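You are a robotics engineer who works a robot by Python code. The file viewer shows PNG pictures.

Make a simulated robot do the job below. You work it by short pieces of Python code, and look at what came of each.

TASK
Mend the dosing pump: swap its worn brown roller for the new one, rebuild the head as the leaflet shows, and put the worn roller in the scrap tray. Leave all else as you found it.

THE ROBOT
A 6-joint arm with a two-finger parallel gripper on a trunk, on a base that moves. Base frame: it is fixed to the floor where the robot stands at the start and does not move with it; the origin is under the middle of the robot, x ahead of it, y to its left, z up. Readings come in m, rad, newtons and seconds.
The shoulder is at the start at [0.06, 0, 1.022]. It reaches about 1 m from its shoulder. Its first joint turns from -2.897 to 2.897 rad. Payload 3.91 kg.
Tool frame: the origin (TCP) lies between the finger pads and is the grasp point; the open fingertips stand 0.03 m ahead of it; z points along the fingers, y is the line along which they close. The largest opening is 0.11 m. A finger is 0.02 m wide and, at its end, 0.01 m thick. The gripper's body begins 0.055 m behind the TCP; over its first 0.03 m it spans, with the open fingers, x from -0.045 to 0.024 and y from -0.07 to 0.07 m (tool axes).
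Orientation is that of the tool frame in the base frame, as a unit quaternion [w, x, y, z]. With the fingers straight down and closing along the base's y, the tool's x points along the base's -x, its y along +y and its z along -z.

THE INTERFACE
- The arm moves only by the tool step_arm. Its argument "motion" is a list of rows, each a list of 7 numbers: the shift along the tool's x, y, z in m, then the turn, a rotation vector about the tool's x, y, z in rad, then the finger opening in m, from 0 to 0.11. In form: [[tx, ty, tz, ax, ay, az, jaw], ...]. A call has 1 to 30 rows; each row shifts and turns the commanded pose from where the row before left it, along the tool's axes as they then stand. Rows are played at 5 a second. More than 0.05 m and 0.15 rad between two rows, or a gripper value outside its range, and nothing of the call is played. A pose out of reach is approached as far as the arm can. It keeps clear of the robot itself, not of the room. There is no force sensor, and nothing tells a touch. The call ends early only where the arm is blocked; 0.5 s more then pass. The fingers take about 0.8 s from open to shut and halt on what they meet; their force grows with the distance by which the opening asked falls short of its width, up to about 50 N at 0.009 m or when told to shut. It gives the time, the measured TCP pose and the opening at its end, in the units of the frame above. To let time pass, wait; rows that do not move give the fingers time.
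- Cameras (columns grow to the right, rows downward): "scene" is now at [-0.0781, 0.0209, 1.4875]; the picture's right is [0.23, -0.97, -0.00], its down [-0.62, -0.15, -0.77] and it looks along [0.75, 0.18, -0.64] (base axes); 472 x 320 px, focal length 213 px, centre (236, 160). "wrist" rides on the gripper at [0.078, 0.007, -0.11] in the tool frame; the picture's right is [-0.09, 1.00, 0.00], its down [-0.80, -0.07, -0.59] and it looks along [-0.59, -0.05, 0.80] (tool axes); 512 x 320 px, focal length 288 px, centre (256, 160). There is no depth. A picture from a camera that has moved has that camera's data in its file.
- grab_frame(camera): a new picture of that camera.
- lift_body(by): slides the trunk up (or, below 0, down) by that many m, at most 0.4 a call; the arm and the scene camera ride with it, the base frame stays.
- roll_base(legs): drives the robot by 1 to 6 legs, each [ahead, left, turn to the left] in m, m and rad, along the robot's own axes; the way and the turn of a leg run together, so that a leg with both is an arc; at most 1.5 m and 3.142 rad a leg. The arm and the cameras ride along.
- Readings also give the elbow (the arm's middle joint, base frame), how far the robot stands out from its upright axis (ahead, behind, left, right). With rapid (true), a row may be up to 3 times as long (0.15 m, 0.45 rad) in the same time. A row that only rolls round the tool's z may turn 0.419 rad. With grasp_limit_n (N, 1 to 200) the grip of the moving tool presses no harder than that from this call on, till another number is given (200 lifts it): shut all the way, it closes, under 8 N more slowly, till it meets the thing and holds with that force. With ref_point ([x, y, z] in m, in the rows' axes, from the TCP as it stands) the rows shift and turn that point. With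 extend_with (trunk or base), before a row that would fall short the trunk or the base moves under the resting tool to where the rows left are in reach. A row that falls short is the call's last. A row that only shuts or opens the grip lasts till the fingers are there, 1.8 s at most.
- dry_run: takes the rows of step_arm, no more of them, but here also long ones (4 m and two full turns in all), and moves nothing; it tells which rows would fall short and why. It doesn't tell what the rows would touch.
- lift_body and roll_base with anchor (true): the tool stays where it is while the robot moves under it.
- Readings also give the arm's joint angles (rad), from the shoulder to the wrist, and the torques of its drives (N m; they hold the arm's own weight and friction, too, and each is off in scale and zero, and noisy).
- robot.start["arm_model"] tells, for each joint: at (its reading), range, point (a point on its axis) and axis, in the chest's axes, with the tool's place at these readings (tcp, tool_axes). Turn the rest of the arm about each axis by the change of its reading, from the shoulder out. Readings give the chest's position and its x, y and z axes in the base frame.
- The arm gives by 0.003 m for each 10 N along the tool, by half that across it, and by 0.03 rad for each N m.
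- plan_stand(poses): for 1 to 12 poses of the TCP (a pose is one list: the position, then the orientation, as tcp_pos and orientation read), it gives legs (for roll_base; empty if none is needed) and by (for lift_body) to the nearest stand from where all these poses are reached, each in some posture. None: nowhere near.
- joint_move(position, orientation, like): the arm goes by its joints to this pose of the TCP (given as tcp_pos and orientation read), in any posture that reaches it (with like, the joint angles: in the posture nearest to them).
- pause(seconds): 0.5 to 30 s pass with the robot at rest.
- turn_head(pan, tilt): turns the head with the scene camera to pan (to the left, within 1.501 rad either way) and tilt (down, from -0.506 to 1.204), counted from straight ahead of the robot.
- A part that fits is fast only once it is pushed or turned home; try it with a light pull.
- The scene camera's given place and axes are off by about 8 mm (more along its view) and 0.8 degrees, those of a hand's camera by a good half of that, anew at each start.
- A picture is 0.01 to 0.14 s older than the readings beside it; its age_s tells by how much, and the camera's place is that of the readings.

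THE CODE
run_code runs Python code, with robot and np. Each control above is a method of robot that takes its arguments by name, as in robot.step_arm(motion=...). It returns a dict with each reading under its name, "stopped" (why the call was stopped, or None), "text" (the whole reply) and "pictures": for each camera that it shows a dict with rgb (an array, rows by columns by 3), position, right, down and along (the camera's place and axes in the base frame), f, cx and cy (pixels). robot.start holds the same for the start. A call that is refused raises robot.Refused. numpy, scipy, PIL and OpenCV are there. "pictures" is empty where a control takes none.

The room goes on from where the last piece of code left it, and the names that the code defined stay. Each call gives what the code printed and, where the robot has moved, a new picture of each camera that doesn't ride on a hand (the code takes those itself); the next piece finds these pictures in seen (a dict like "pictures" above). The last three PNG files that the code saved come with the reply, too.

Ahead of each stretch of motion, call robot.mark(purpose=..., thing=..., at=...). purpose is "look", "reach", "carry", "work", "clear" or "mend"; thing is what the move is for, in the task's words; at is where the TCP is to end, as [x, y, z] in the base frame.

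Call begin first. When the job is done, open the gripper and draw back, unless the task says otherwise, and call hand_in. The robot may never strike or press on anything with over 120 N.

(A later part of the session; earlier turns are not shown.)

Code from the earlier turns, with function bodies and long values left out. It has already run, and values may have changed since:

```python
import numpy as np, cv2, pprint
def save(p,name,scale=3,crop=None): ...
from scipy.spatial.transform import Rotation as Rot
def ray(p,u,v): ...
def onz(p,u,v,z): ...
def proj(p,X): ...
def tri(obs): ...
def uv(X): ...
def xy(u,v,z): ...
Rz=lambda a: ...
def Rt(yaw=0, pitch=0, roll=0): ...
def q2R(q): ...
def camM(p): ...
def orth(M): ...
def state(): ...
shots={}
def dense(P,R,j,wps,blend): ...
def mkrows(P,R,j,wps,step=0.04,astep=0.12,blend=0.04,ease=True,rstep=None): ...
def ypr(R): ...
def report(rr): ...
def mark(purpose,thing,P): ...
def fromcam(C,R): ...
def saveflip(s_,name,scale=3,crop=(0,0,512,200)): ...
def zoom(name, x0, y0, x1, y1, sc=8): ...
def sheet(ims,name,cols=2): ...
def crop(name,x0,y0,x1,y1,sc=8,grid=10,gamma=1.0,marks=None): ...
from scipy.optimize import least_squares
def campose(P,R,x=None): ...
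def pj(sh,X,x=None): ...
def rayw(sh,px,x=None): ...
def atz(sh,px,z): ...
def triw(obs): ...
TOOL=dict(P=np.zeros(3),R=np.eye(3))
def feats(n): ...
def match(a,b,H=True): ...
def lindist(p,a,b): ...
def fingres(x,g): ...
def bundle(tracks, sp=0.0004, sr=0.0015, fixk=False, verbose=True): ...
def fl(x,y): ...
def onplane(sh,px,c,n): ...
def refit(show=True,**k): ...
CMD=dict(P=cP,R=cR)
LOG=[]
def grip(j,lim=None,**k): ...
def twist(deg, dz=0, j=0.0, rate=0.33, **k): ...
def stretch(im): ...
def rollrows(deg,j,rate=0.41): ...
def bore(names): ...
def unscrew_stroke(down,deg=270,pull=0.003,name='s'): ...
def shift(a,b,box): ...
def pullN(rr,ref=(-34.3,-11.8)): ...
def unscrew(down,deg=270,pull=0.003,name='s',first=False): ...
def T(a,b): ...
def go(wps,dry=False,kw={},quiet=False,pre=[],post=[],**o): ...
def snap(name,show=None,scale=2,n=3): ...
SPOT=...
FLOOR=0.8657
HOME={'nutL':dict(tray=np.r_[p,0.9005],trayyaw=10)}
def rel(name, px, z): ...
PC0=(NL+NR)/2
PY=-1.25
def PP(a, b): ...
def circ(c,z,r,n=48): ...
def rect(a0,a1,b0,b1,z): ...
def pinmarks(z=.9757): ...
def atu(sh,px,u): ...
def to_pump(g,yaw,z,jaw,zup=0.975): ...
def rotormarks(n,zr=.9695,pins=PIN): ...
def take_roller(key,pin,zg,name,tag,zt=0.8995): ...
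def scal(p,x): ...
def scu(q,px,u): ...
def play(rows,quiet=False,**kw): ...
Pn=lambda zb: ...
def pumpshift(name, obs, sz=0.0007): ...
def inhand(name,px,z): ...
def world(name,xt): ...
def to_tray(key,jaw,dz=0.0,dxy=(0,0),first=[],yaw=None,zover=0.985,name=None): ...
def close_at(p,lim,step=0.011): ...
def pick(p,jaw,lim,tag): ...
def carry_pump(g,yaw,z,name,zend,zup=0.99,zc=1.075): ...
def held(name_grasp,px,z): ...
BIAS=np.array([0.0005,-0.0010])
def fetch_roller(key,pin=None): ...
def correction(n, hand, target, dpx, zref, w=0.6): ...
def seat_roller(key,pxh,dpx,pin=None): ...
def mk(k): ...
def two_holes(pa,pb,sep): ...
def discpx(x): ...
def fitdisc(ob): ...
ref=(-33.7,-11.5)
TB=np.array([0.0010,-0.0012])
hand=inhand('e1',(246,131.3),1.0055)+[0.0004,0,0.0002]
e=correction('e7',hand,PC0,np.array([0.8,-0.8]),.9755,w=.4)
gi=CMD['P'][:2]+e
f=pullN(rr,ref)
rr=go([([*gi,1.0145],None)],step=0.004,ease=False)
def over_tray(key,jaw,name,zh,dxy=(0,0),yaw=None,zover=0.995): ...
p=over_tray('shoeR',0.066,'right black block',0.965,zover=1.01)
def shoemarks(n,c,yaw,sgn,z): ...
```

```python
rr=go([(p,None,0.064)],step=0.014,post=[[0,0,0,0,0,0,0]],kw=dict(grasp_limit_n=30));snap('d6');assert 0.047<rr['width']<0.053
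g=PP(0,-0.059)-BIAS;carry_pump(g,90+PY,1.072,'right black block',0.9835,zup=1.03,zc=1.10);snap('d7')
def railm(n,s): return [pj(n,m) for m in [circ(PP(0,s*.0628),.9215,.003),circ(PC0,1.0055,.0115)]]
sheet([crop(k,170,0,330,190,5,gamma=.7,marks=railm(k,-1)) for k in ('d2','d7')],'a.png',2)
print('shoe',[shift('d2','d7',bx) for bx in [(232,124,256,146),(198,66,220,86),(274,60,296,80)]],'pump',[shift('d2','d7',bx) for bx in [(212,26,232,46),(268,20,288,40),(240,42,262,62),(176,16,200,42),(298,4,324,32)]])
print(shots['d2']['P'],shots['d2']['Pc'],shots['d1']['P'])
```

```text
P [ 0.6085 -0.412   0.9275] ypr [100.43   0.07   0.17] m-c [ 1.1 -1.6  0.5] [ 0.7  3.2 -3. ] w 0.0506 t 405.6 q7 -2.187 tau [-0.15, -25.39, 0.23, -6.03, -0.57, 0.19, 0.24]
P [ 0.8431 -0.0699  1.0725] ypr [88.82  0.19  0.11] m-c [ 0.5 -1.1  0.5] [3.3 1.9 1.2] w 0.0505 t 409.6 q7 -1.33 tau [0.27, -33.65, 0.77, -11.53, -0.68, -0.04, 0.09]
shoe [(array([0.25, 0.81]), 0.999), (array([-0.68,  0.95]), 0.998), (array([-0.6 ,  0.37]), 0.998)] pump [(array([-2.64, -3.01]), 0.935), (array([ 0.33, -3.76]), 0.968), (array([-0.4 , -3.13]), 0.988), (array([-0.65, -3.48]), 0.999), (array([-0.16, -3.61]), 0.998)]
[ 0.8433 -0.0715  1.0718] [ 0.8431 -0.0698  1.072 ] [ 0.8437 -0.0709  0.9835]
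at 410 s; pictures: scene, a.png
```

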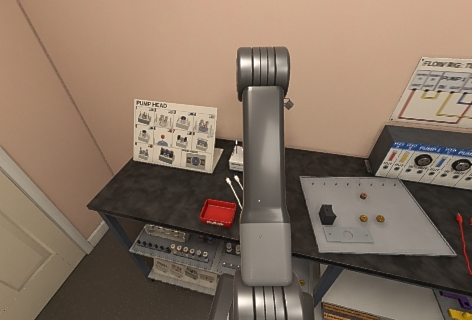

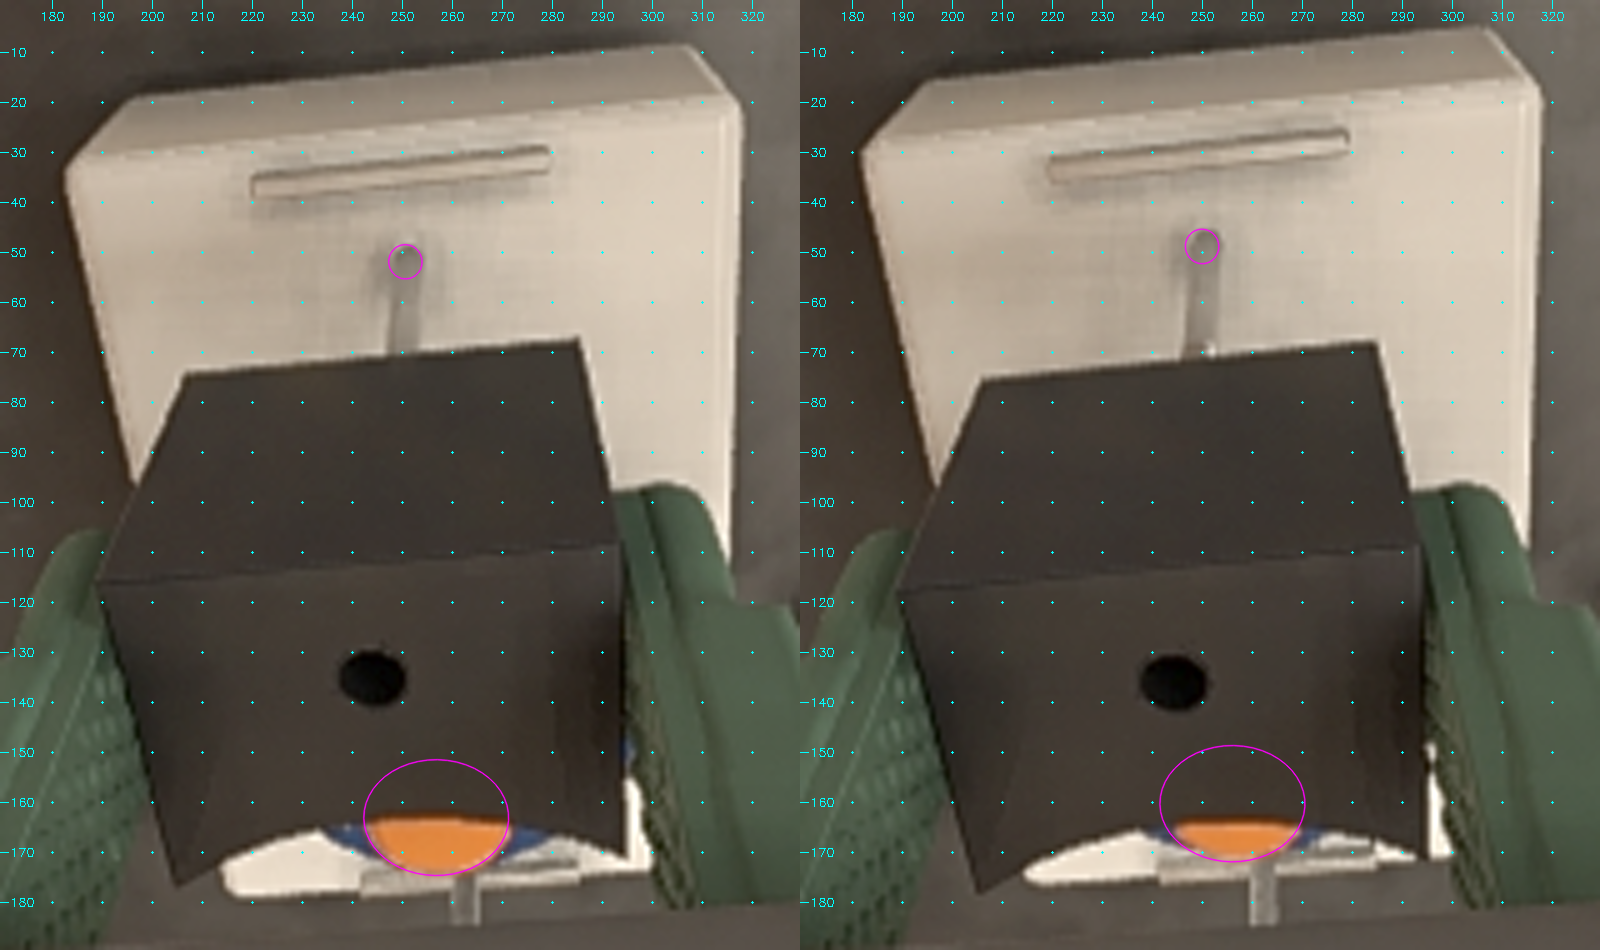

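```python
def fitshoe(obs,model):
    def px(x): return pj(TOOL,np.array(model)@Rot.from_rotvec(x[3:6]).as_matrix().T+x[:3])
    f=least_squares(lambda x:np.r_[(px(x)-obs).ravel()/.4,(x[2]-.0062)/.0008,x[3]/.004,x[4]/.012,x[5]/.01],[0,0,.006,0,0,0],x_scale=.001)
    x=f.x;return x,x[:3]+Rot.from_rotvec(x[3:6]).as_matrix()@[0,0,.056],np.round(f.fun,1)
mR=[[0,0,0],[.0122,-.025,.056],[.0122,.025,.056],[.0122,-.025,0],[.0122,.025,0]]
o2=np.array([[244,135.3],[206.7,74.4],[285.6,67.4],[189.3,116],[293.4,108]])
o7=o2+[[.25,.81],[-.68,1.0],[-.6,.5],[-.3,1.7],[0,.5]]
for n,o in (('d2',o2),('d7',o7)):
    x,hb,res=fitshoe(o,mR);print(x*1e3,hb*1e3,res)
    e=correction(n,hb,PP(0,-.0628),np.array([0,0.2]),.9215,w=.5)
hbR=hb
```

```text
[ 2.4793 -0.2322  6.6333 -5.3834  3.0532  0.3162] [ 2.6502  0.0693 62.6323] [-0.1 -2.3 -0.7  0.2 -0.6  0.5 -0.4  1.2  1.5  0.7  0.5 -1.3  0.3  0. ]
vis [-0.0675  0.9092] cmd [ 0.0442 -1.151 ] use [-0.0116 -0.1209]
[ 2.1494 -0.2484  6.2407 -1.5527  3.7882 -7.0448] [ 2.3618 -0.1622 62.2402] [-0.7 -1.9 -0.2  0.3 -0.3  0.1 -0.1  0.6  1.1  0.9  0.1 -0.4  0.3 -0.7]
vis [-0.0931 -1.3473] cmd [-0.1935 -1.4343] use [-0.1433 -1.3908]
at 410 s; pictures: none, as the robot has not moved
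```

```python
gi=CMD['P'][:2]+e;ref=(-33.3,-11.3)
rr=go([([*gi,1.064],None),([*gi,1.055],None)],step=0.004,ease=False,blend=0);f=pullN(rr,ref);print(f);snap('d8')
if f>-5:
    rr=go([([*gi,0.993],None)],step=0.014);f=pullN(rr,(-32.7,-10.7));print(f);snap('d8')
sheet([crop('d8',170,0,330,190,6,gamma=.7,marks=railm('d8',-1))],'a.png',1)
```

```text
P [ 0.843  -0.0703  1.055 ] ypr [88.73  0.2   0.27] m-c [ 0.6 -0.1 -0. ] [ 3.5  4.7 -0.4] w 0.0505 t 411.0 q7 -1.333 tau [-0.2, -33.29, 1.0, -13.05, -0.81, -0.17, 0.11]
1.1642041638683702
P [ 0.8424 -0.0728  0.9917] ypr [88.81  0.27  0.03] m-c [-0.1 -2.6 -1.3] [4.7 0.5 1.1] w 0.0505 t 412.6 q7 -1.333 tau [0.8, -34.4, 0.52, -11.34, -0.83, -0.08, 0.3]
2.31363331094694
at 413 s; pictures: scene, a.png
```

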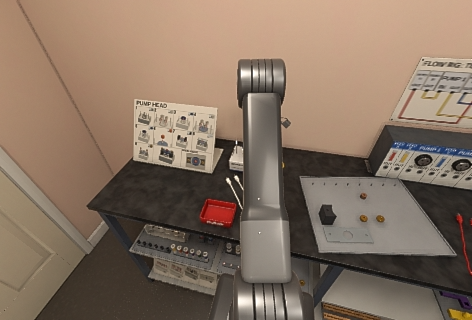

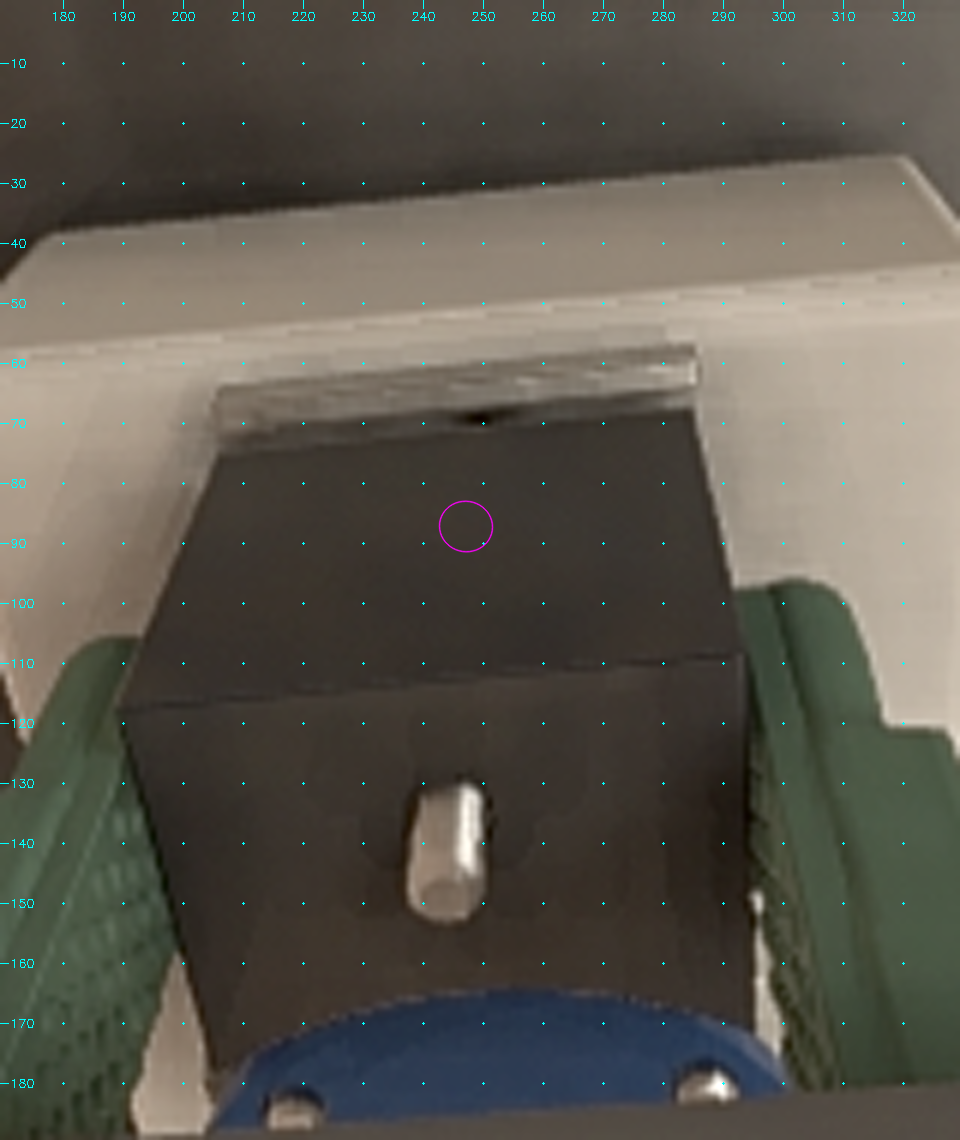

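```python
rr=go([([*gi,0.9825],None)],step=0.005,ease=False);f=pullN(rr,(-32.7,-10.7));print(f);snap('d9')
print('vs removal',[shift('d1','d9',bx) for bx in [(232,124,256,165),(196,60,222,86),(274,54,296,80),(230,160,280,180)]])
assert LOG[-1][0][2]<0.986
mark('clear','right black block',[*gi,1.07]);grip(0.066);snap('d10')
p=over_tray('shoeL',0.066,'left black block',0.965,zover=1.01);snap('b5')
sheet([crop(k,170,40,330,190,3,gamma=.7) for k in ('d1','d9','d10')],'b.png',3)
sheet([crop('b5',170,20,330,185,5,gamma=.6,marks=shoemarks('b5',p[:2]+TB,100.6,1,FLOOR+.056))],'a.png',1)
```

```text
P [ 0.8427 -0.0718  0.9834] ypr [88.76  0.27  0.19] m-c [ 0.3 -1.6  0.9] [4.8 3.2 0.1] w 0.0505 t 413.4 q7 -1.333 tau [-0.49, -33.52, 1.05, -10.32, -0.84, -0.12, 0.15]
0.6534586971121568
vs removal [(array([-0.68,  1.68]), 0.994), (array([-0.51,  0.59]), 0.998), (array([-0.36,  0.72]), 0.997), (array([-0.97,  1.26]), 0.975)]
P [ 0.8427 -0.0729  0.9822] ypr [88.77  0.15  0.19] m-c [ 0.2 -2.7 -0.3] [2.7 3.2 0.3] w 0.0659 t 414.0 q7 -1.333 tau [-0.65, -33.92, 0.73, -10.87, -0.69, 0.14, 0.19]
P [ 0.5964 -0.343   0.9665] ypr [100.51   0.12  -0.17] m-c [ 1.9 -1.5  1.5] [ 2.5 -2.5 -1.7] w 0.0659 t 417.9 q7 -2.063 tau [-0.61, -23.93, 0.5, -6.14, -0.53, -0.16, 0.24]
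at 418 s; pictures: scene, b.png, a.png
```

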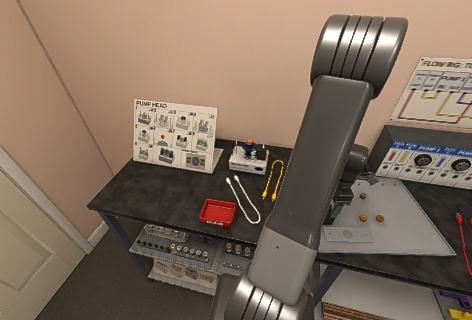

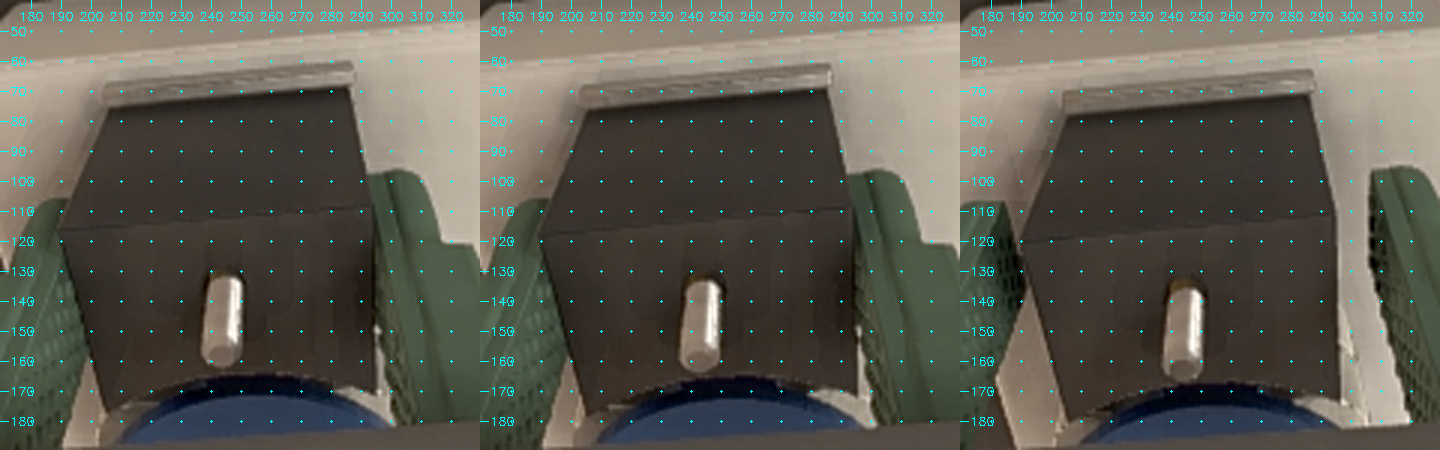

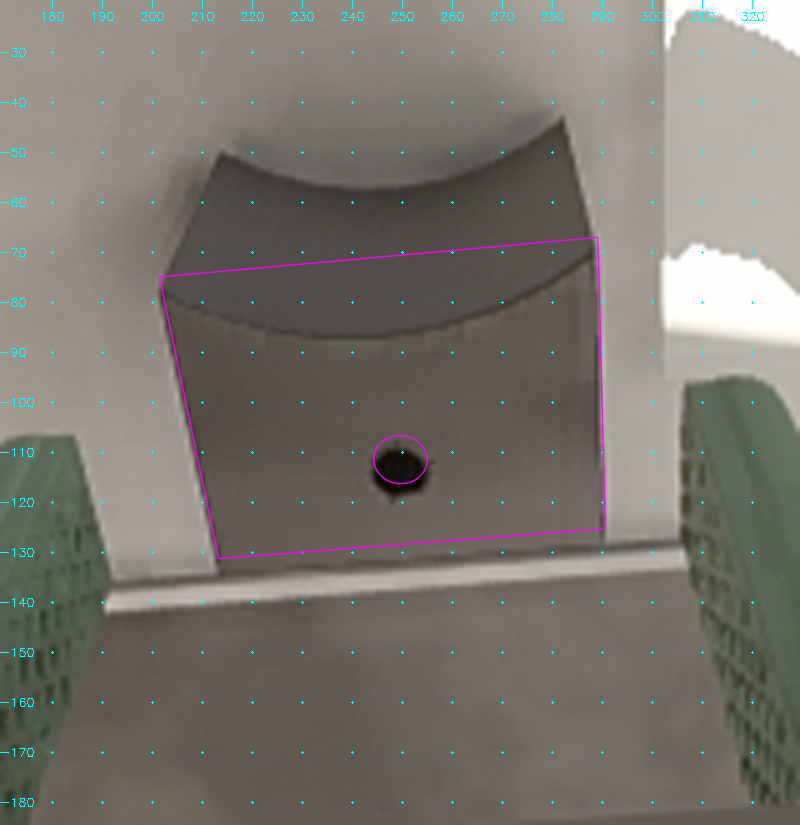

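```python
rr=go([(p,None,0.064)],step=0.014,post=[[0,0,0,0,0,0,0]],kw=dict(grasp_limit_n=30));snap('b6');assert 0.047<rr['width']<0.053
g=PP(0,0.059);mark('carry','left black block',[*g,0.9835])
go([([*p[:2],1.01],None),([0.74,-0.12,1.10],Rt(93)),([*g,1.105],Rt(90+PY)),([*g,1.072],None)],blend=[0.035,0.08,0.022]);snap('b7')
sheet([crop(k,170,0,330,190,5,gamma=.7,marks=railm(k,1)+[pj(k,m) for m in pinmarks(.9755)]) for k in ('b2','b7')],'a.png',2)
print('shoe',[shift('b2','b7',bx) for bx in [(234,136,258,158),(198,60,216,80),(276,53,294,72),(196,160,212,178),(284,156,298,172)]],'pump',[shift('b2','b7',bx) for bx in [(203,15,223,35),(265,9,285,29),(242,52,258,68)]])
print(shots['b2']['P'],shots['b2']['Pc'],shots['b1']['P'])
```

```text
P [ 0.596  -0.3437  0.9279] ypr [100.57   0.44  -0.22] m-c [ 1.4 -2.2  0.9] [ 8.2 -2.3 -0.6] w 0.0497 t 420.6 q7 -2.075 tau [0.72, -23.26, 0.68, -4.97, -0.63, -0.09, 0.25]
P [0.8486 0.0482 1.0725] ypr [88.57  0.05  0.23] m-c [2.9 0.  0.5] [ 0.9  4.  -3.2] w 0.0497 t 424.7 q7 -1.157 tau [0.09, -34.81, 0.18, -12.32, -0.89, -0.02, 0.19]
shoe [(array([ 0.16, -0.07]), 0.998), (array([0.78, 0.08]), 0.998), (array([0.23, 0.25]), 0.998), (array([ 1.97, -0.56]), 0.988), (array([ 0.07, -1.13]), 0.862)] pump [(array([ 3.62, -1.86]), 0.979), (array([ 3.87, -2.65]), 0.967), (array([ 3.01, -1.94]), 0.98)]
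[0.8449 0.0469 1.0718] [0.8457 0.0482 1.072 ] [0.8466 0.0473 0.9828]
at 425 s; pictures: scene, a.png
```

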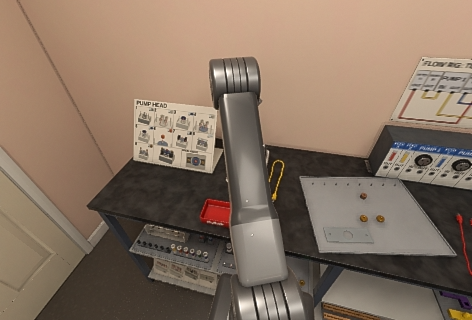

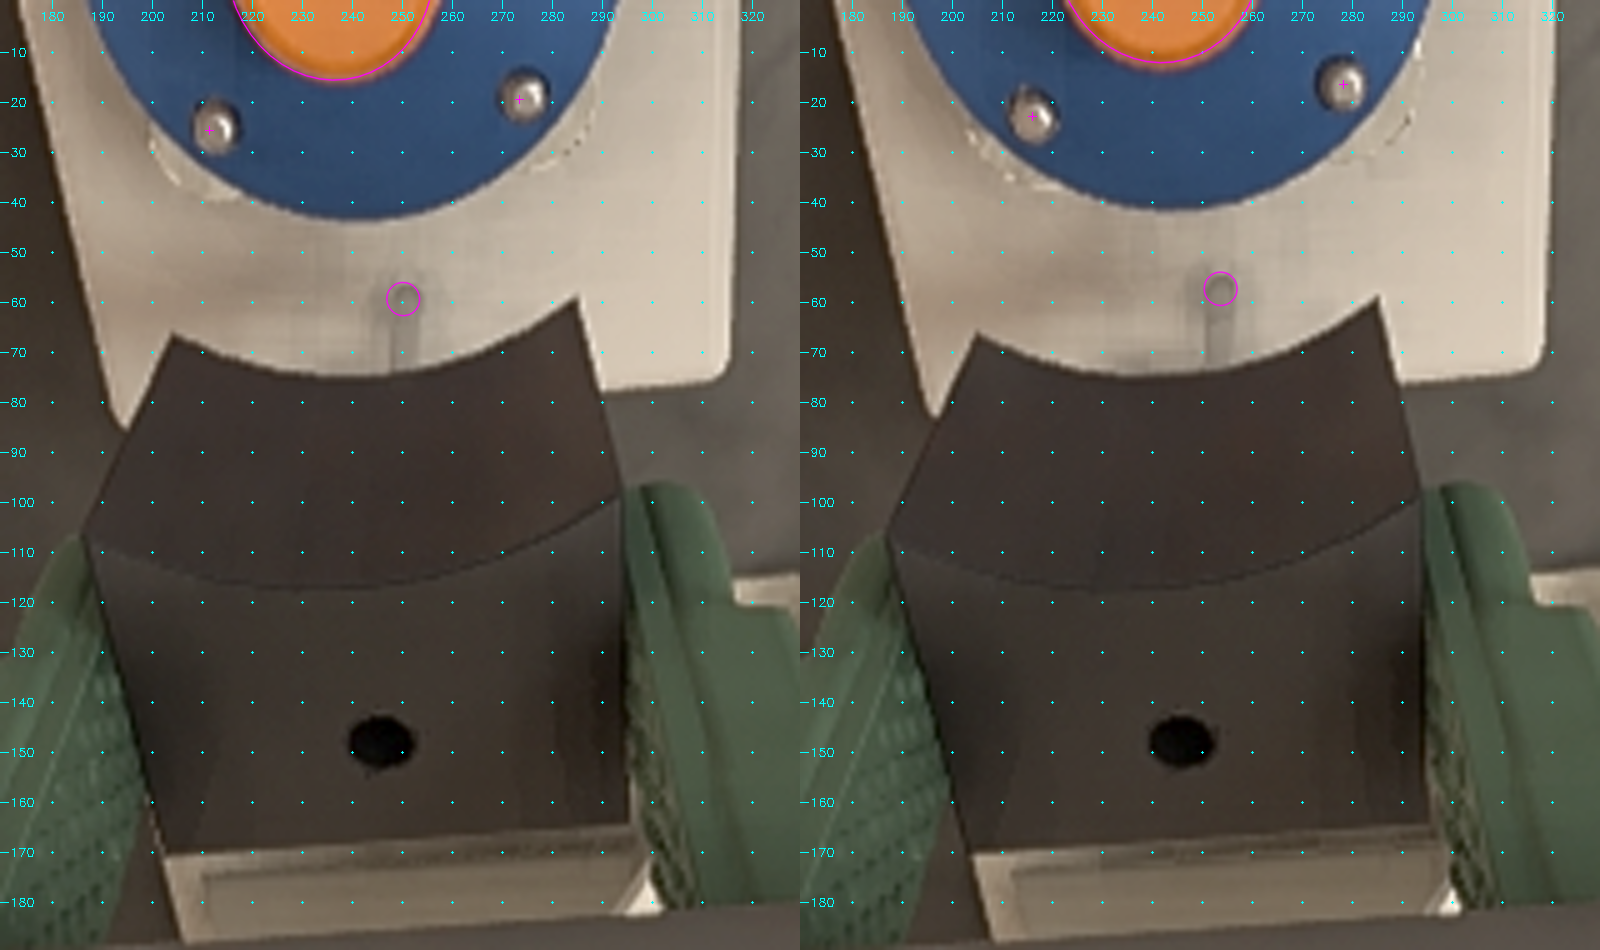

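```python
mL=[[0,0,0],[.0253,-.025,.056],[.0253,.025,.056],[.0253,-.025,0],[.0253,.025,0],[-.0122,-.025,0],[-.0122,.025,0]]
o=np.array([[245.9,148],[204.8,66.2],[285.3,58.9],[186.7,107],[293.8,98.3],[204.2,170.3],[295,164]])
x,hbL,res=fitshoe(o,mL);print(x*1e3,hbL*1e3,res)
e=correction('b7',hbL,PP(0,.0628),np.array([0,0.2]),.9215,w=.45)
gi=CMD['P'][:2]+e;ref=(-34.8,-12.3)
rr=go([([*gi,1.064],None)],step=0.004,ease=False);snap('b8')
n='b8';sheet([crop(n,190,0,310,90,10,gamma=.7,marks=railm(n,1)+[pj(n,m) for m in pinmarks(.9755)])],'a.png',1)
correction('b8',hbL,PP(0,.0628),np.array([0,0.]),.9215);
```

```text
[-5.5237 -0.0074  6.2488 -3.9316  7.48   -3.6296] [-5.1044  0.212  62.2468] [ 0.6  0.1 -0.2  0.9 -0.2  0.3  0.1  1.2  1.1  0.2 -2.7 -1.2  0.9 -1.6  0.1 -1.   0.6 -0.4]
vis [-2.5016 -1.2061] cmd [-0.3165 -0.3087] use [-1.2998 -0.7125]
P [0.8457 0.0455 1.064 ] ypr [88.5   0.07  0.3 ] m-c [ 1.3 -2.  -0. ] [ 1.3  5.3 -4.3] w 0.0497 t 425.6 q7 -1.159 tau [0.2, -34.51, 0.47, -12.62, -0.82, 0.03, 0.17]
vis [0.5118 1.3121] cmd [0.9833 0.4038] use [0.7004 0.9488]
at 426 s; pictures: scene, a.png
```

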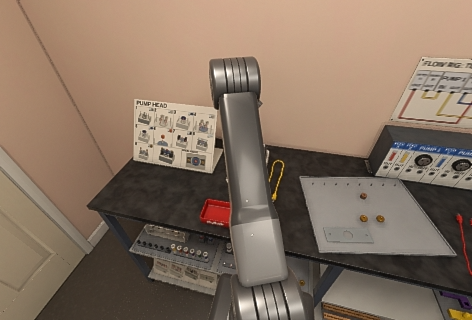

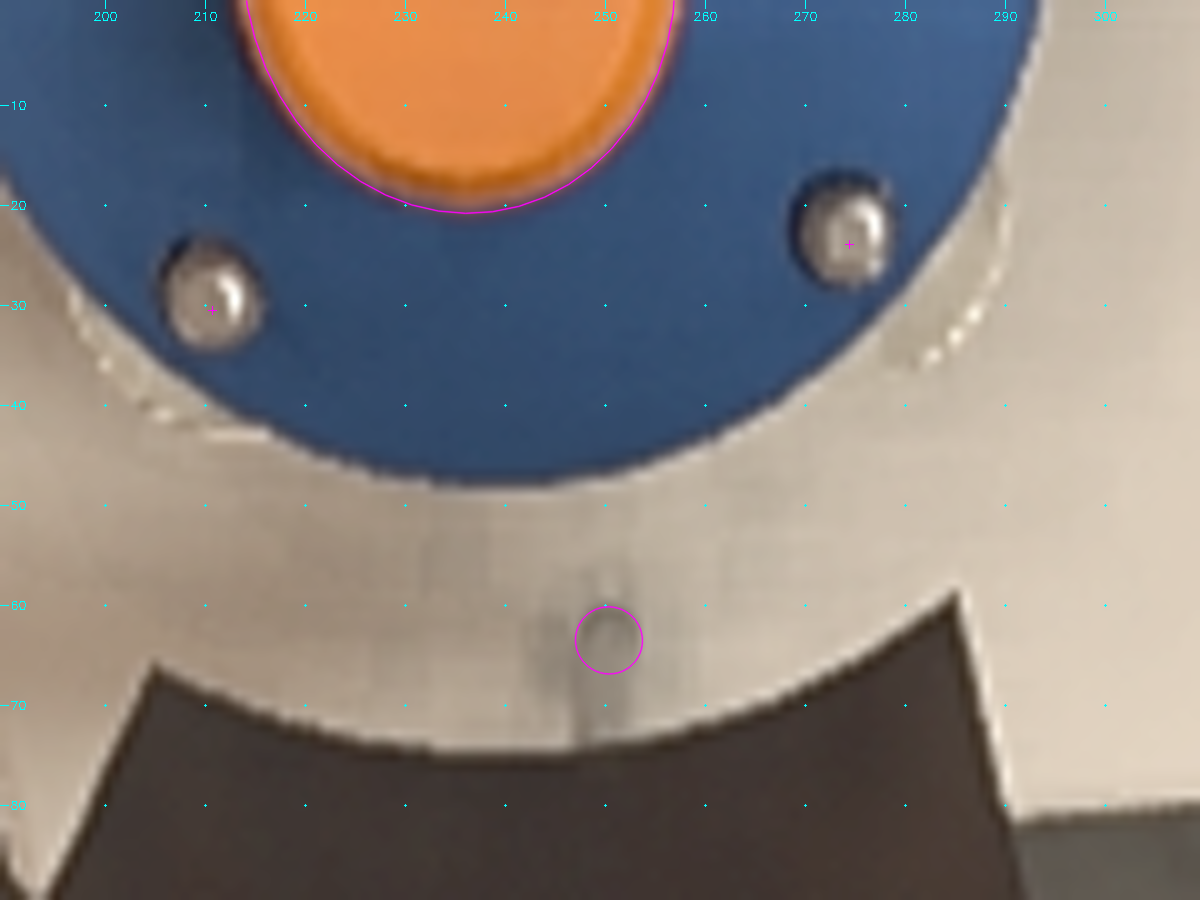

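```python
gi=gi+[0.0007,0.0005]
rr=go([([*gi,1.055],None)],step=0.004,ease=False);f=pullN(rr,ref);print(f);assert f>-5
rr=go([([*gi,0.993],None)],step=0.014);f=pullN(rr,(-35,-11));print(f);assert f>-7
rr=go([([*gi,0.9825],None)],step=0.005,ease=False);f=pullN(rr,(-35,-11));print(f);snap('b9')
print('vs removal',[shift('b1','b9',bx) for bx in [(232,136,258,178),(178,57,198,78),(275,49,296,70),(200,160,215,178)]])
sheet([crop(k,160,20,330,190,4,gamma=.7) for k in ('b1','b9')],'a.png',2)
```

```text
P [0.8458 0.0472 1.055 ] ypr [88.53  0.17  0.22] m-c [ 0.7 -0.8 -0. ] [ 3.1  3.8 -3.8] w 0.0497 t 426.5 q7 -1.159 tau [0.07, -35.86, 0.32, -12.62, -0.84, -0.17, 0.2]
1.3895231699126946
P [0.845 0.047 0.991] ypr [88.59  0.18  0.26] m-c [-0.1 -1.  -2. ] [ 3.3  4.4 -2.9] w 0.0497 t 428.2 q7 -1.157 tau [0.09, -36.01, 0.45, -11.62, -0.93, -0.17, 0.18]
1.5355943586299503
P [0.8449 0.0462 0.983 ] ypr [88.55  0.23  0.08] m-c [-0.2 -1.8  0.5] [ 4.1  1.2 -3.5] w 0.0497 t 429.0 q7 -1.161 tau [0.57, -33.57, 0.28, -9.99, -0.74, -0.03, 0.24]
-2.2629281396910677
vs removal [(array([-0.81,  0.05]), 0.994), (array([-0.41,  1.89]), 0.988), (array([-1.65,  1.54]), 0.966), (array([ 0.42, -0.46]), 0.998)]
at 429 s; pictures: scene, a.png
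```

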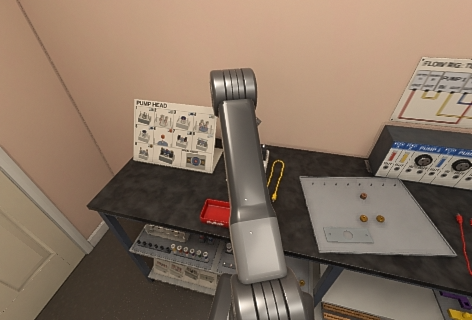

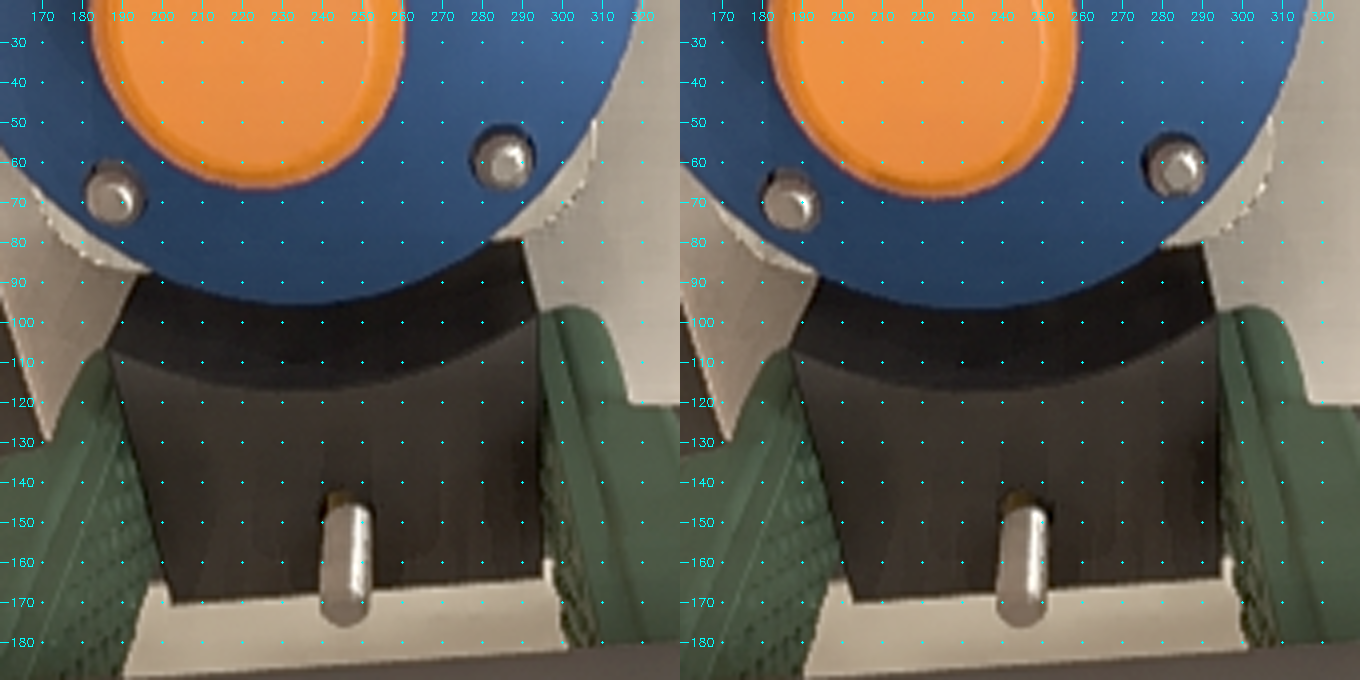

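```python
mark('clear','left black block',[*gi,1.07]);grip(0.066);snap('b10')
dxy=T(.102,.29)-T(.11,.29)
p=over_tray('cover',0.07,'clear cover',0.925,dxy=dxy);snap('c5')
def covmarks(n,c,yaw,z):
    R=Rz(np.radians(yaw-90))[:2,:2]
    return [pj(n,np.array([[*(c+R@[a,b]),z] for a,b in [(-.0265,-.077),(.0265,-.077),(.0265,.077),(-.0265,.077),(-.0265,-.077)]])),pj(n,circ(c,z,.0155))]+[pj(n,circ(c+R@[0,s*.0628],z,.0036)) for s in (1,-1)]
sheet([crop('c5',130,0,370,195,6,gamma=.9,marks=covmarks('c5',SPOT['cover']+TB,100.6,FLOOR+.008))],'a.png',1)
```

```text
P [0.8459 0.0461 0.9808] ypr [88.49  0.22  0.1 ] m-c [ 0.8 -1.8 -1.7] [ 3.8  1.7 -4.5] w 0.0661 t 430.0 q7 -1.159 tau [0.09, -35.07, 0.44, -11.25, -0.74, 0.12, 0.23]
P [ 0.5421 -0.4055  0.9246] ypr [100.24  -0.16   0.29] m-c [ 1.9 -0.9 -0.4] [-3.6  4.5 -6.3] w 0.07 t 435.1 q7 -2.232 tau [-0.33, -23.45, 0.16, -4.88, -0.47, -0.12, 0.25]
at 435 s; pictures: scene, a.png
```

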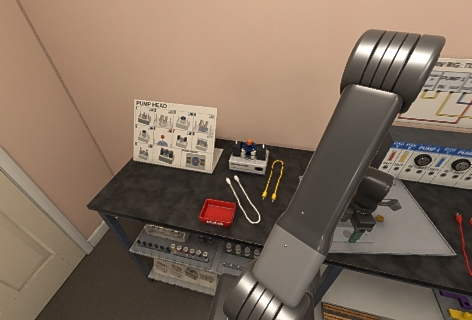

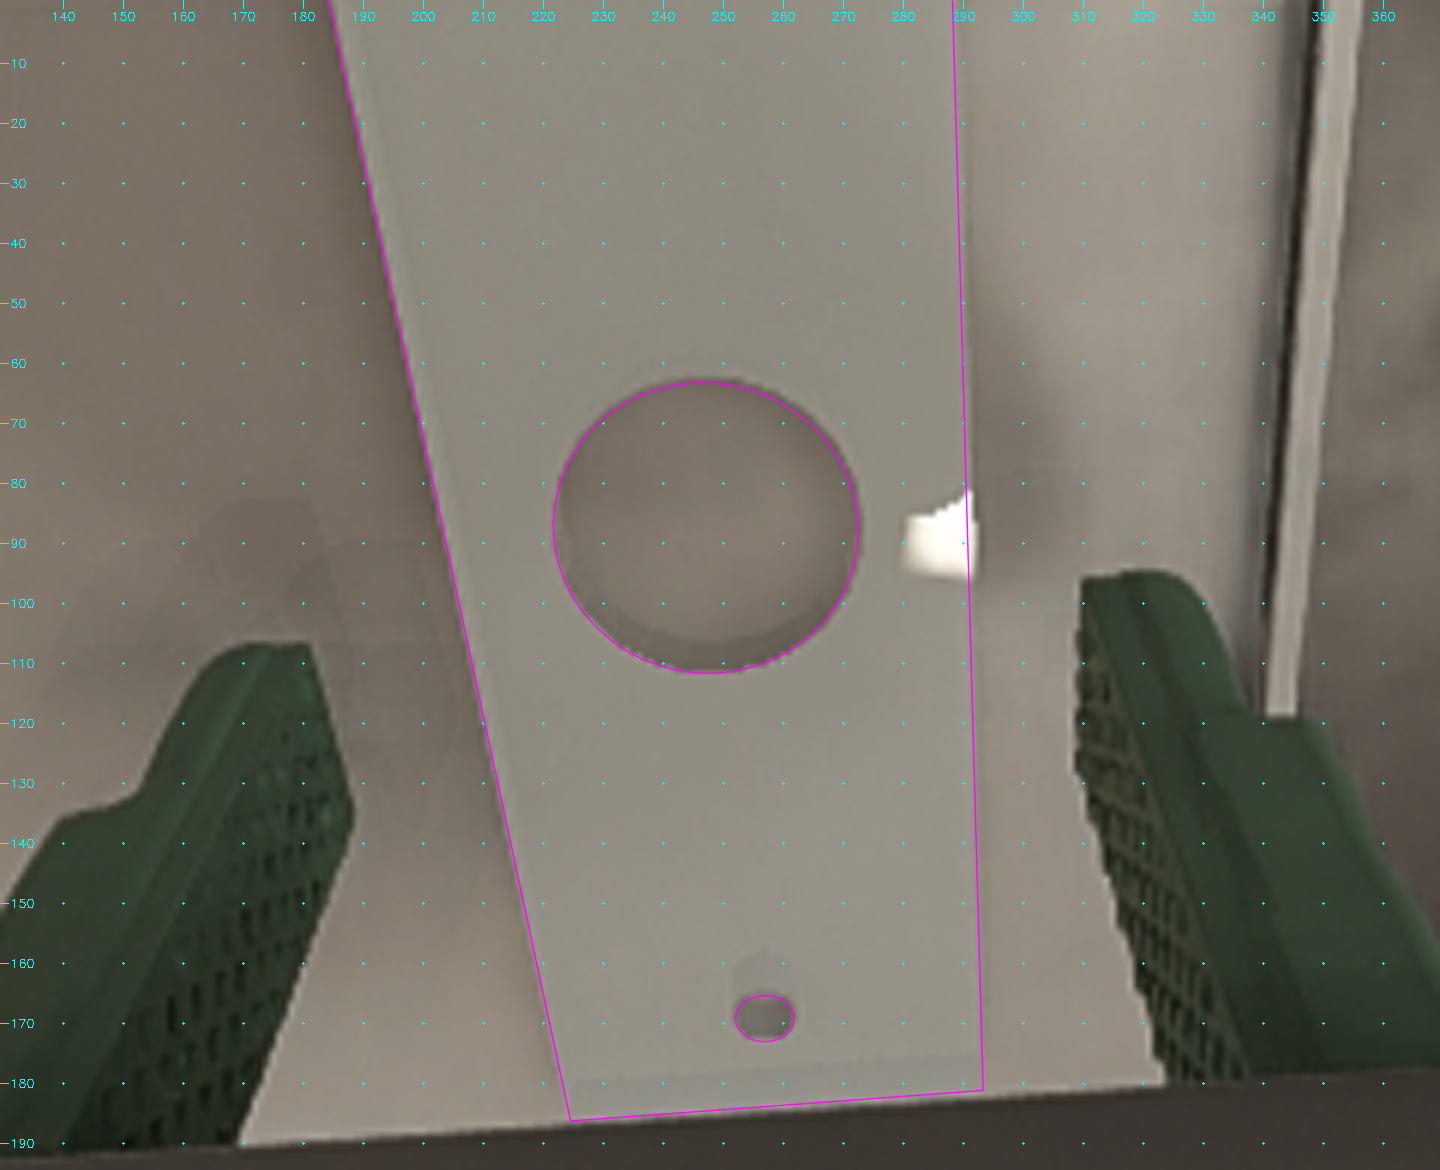

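```python
p=np.r_[T(.117,.29),0.897]
mark('reach','clear cover',p)
rr=go([([*p[:2],0.912],None,0.068),(p,None,0.068)],step=0.012,blend=0.008,post=[[0,0,0,0,0,0,0]],kw=dict(grasp_limit_n=35));snap('c6');assert 0.05<rr['width']<0.056
g=PP(0,-0.007);carry_pump(g,90+PY,1.043,'clear cover',1.009,zup=0.975,zc=1.08);snap('c7',n=5)
sheet([crop('c6',170,0,330,190,5,gamma=.9,marks=covmarks('c6',SPOT['cover']+TB,100.6,FLOOR+.008)),crop('c7',170,0,330,190,5,gamma=.9,marks=[pj('c7',m) for m in pinmarks(.9755)+[circ(PP(0,-.0628),.9985,.002),circ(PC0,1.0055,.0115)]])],'a.png',2)
```

```text
P [ 0.5432 -0.4209  0.8978] ypr [100.29  -0.06   0.07] m-c [ 0.2 -1.6  0.8] [-1.2  1.  -5.4] w 0.0532 t 438.2 q7 -2.265 tau [0.52, -25.12, 0.58, -4.79, -0.34, -0.03, 0.19]
P [ 0.8445 -0.018   1.0422] ypr [88.56 -0.19  0.1 ] m-c [ 0.3 -0.2 -0.8] [-3.3  1.8 -3.3] w 0.0532 t 442.9 q7 -1.246 tau [-0.29, -33.78, 0.9, -12.3, -0.72, 0.1, 0.22]
at 443 s; pictures: scene, a.png
```

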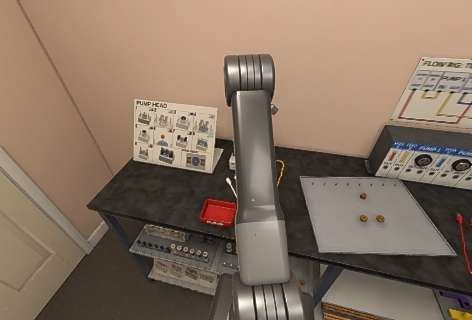

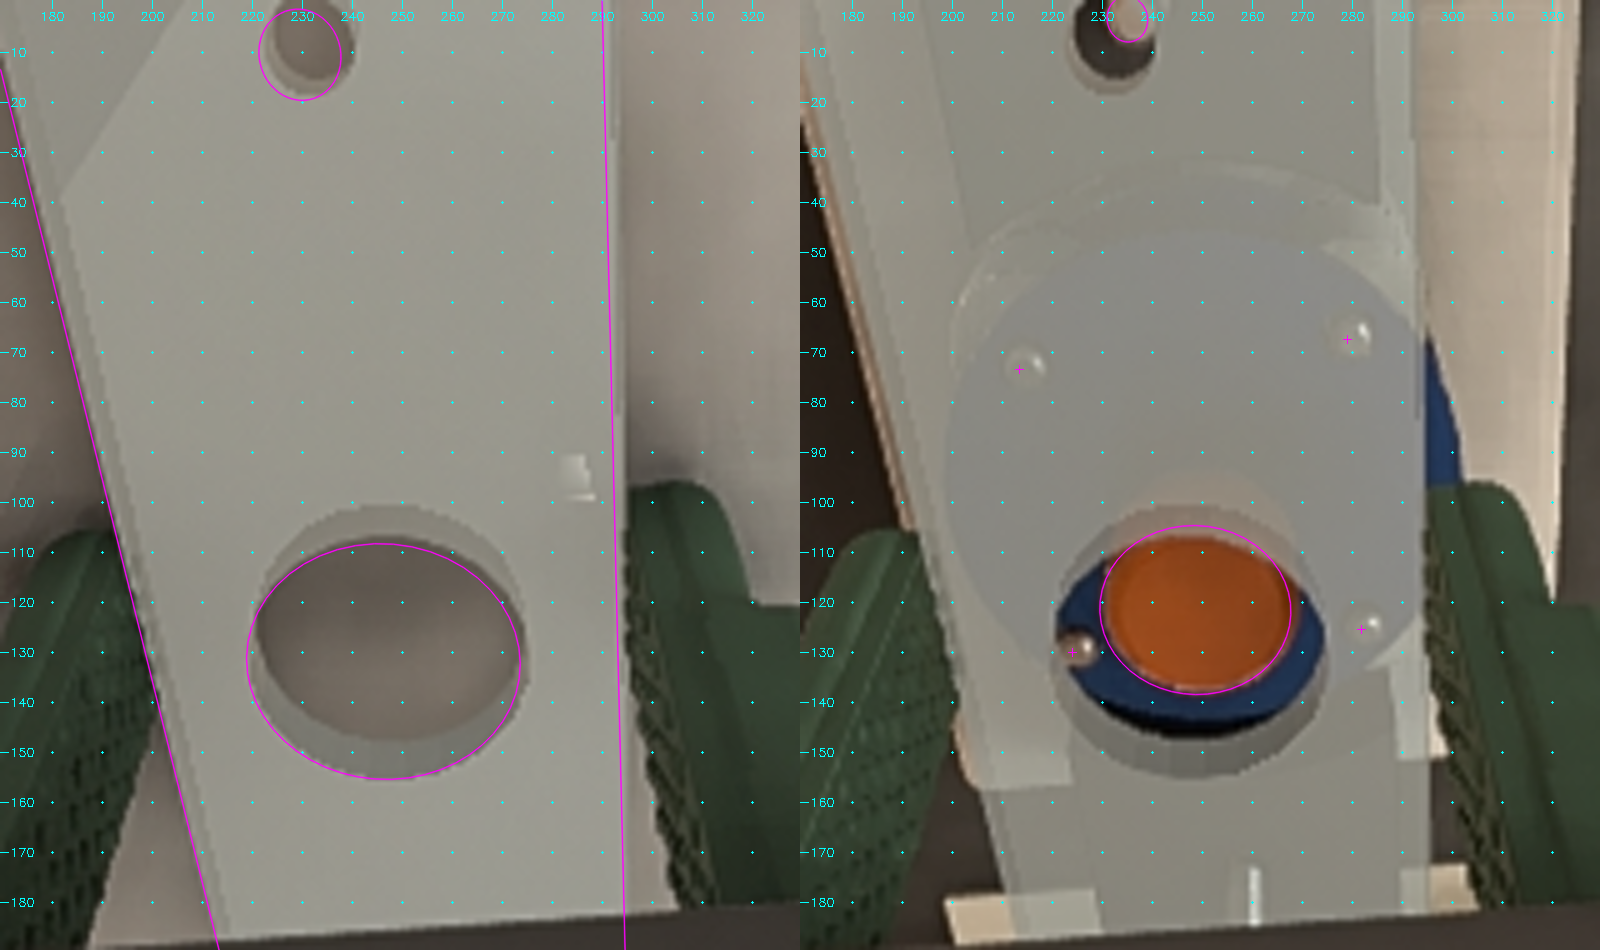

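```python
sheet([crop('c7',212,0,256,30,22,gamma=1,grid=5),crop('c6',212,0,256,30,22,gamma=1,grid=5)],'a.png',1)
hC=inhand('c6',(247.6,131.3),FLOOR+.008);hC2=inhand('c6',(247.7,124.3),FLOOR);hR=inhand('c6',(231.7,9.6),FLOOR+.008);hR2=inhand('c6',(232.7,6.6),FLOOR)
print(hC*1e3,hC2*1e3,hR*1e3,hR2*1e3)
eC=correction('c7',(hC+hC2)/2,PC0,np.array([0.8,-0.4]),.9755)
eR=correction('c7',(hR+hR2)/2,PP(0,-.0628),np.array([0.6,-0.3]),.9985)
print('post seen',atz('c7',(235.7,3.3),.9985),PP(0,-.0628),'yaw err deg',np.degrees((eR[0]-eC[0])/.0628))
```

```text
[-6.2211  0.1638 24.0941] [-6.2109 -0.0004 32.0939] [55.7818 -0.0926 24.1549] [55.7809 -0.2118 32.1548]
vis [-0.7195  0.8188] cmd [-0.4012  1.782 ] use [-0.5922  1.2041]
vis [-0.5003  0.1522] cmd [-0.6526  0.9847] use [-0.5612  0.4852]
post seen [ 0.8426 -0.0735  0.9985] [ 0.843  -0.0736] yaw err deg 0.028301133433340425
at 443 s; pictures: a.png
```

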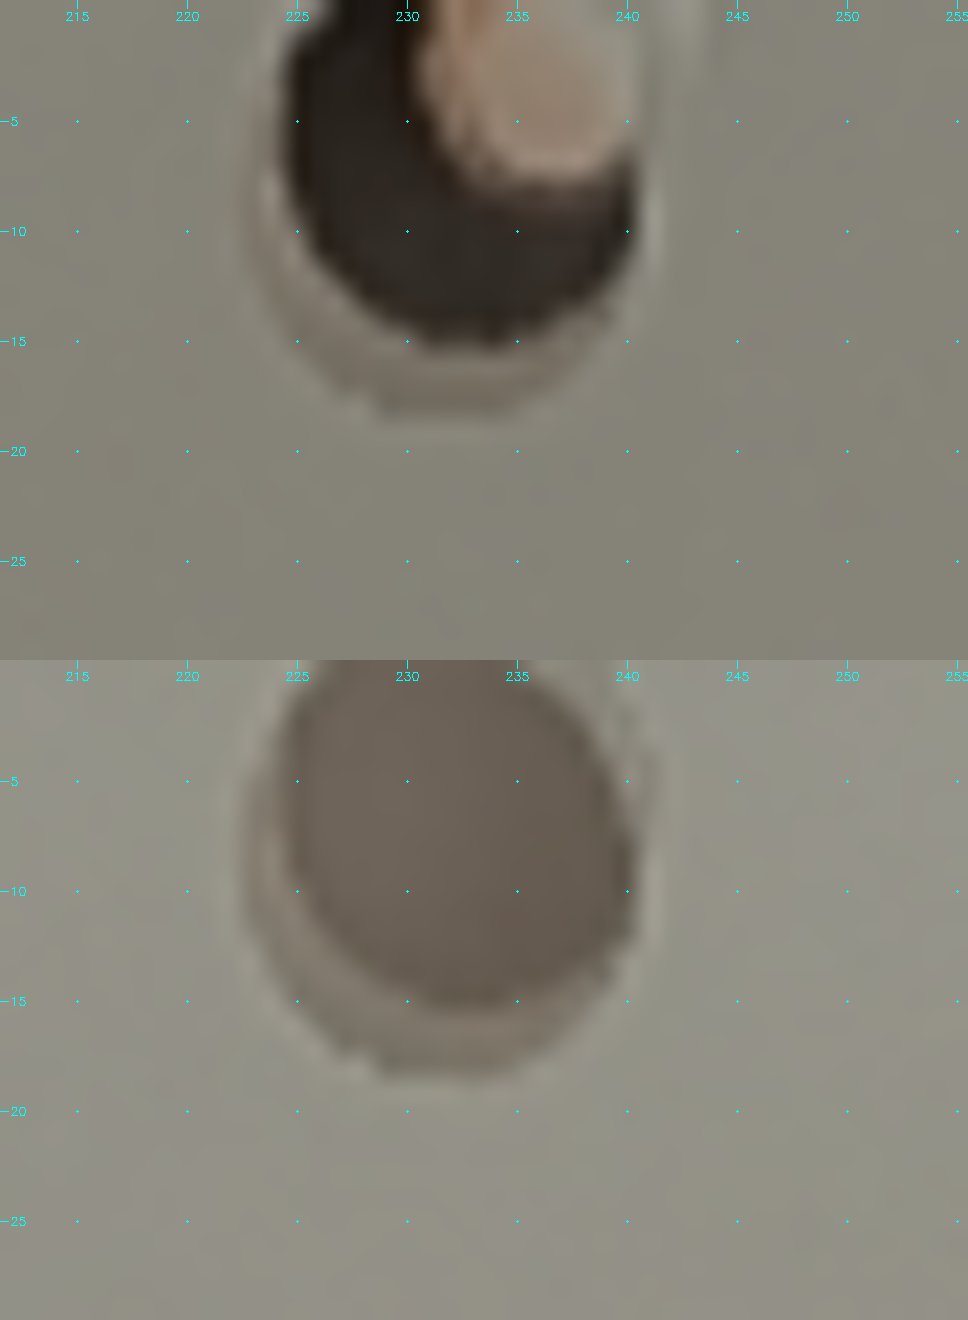

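```python
gi=CMD['P'][:2]+[-0.0005,0.0006];ref=(-33.8,-12)
rr=go([([*gi,1.033],None),([*gi,1.025],None)],step=0.004,ease=False,blend=0);f=pullN(rr,ref);print(f);snap('c8')
if f>-5:
    rr=go([([*gi,1.0083],None)],step=0.006);f=pullN(rr,ref);print(f);snap('c8')
sheet([crop('c1',150,0,350,195,4,gamma=.8),crop('c8',150,0,350,195,4,gamma=.8,marks=[pj('c8',m) for m in pinmarks(.9755)+[circ(PC0,1.0055,.0115),circ(PC0,.9855,.0155)]])],'a.png',2)
```

```text
P [ 0.8441 -0.019   1.0251] ypr [88.64 -0.24  0.14] m-c [ 0.3 -1.8  0.1] [-4.1  2.5 -1.9] w 0.0532 t 444.4 q7 -1.246 tau [0.12, -33.66, 1.12, -12.55, -0.7, 0.13, 0.32]
0.21423774345198104
P [ 0.8455 -0.0183  1.0092] ypr [88.63 -0.05  0.05] m-c [ 1.7 -1.1  0.9] [-0.9  0.9 -2.1] w 0.0532 t 445.7 q7 -1.248 tau [0.71, -33.16, 0.9, -9.69, -1.24, 0.57, 0.25]
-2.2605775688381473
at 446 s; pictures: scene, a.png
```

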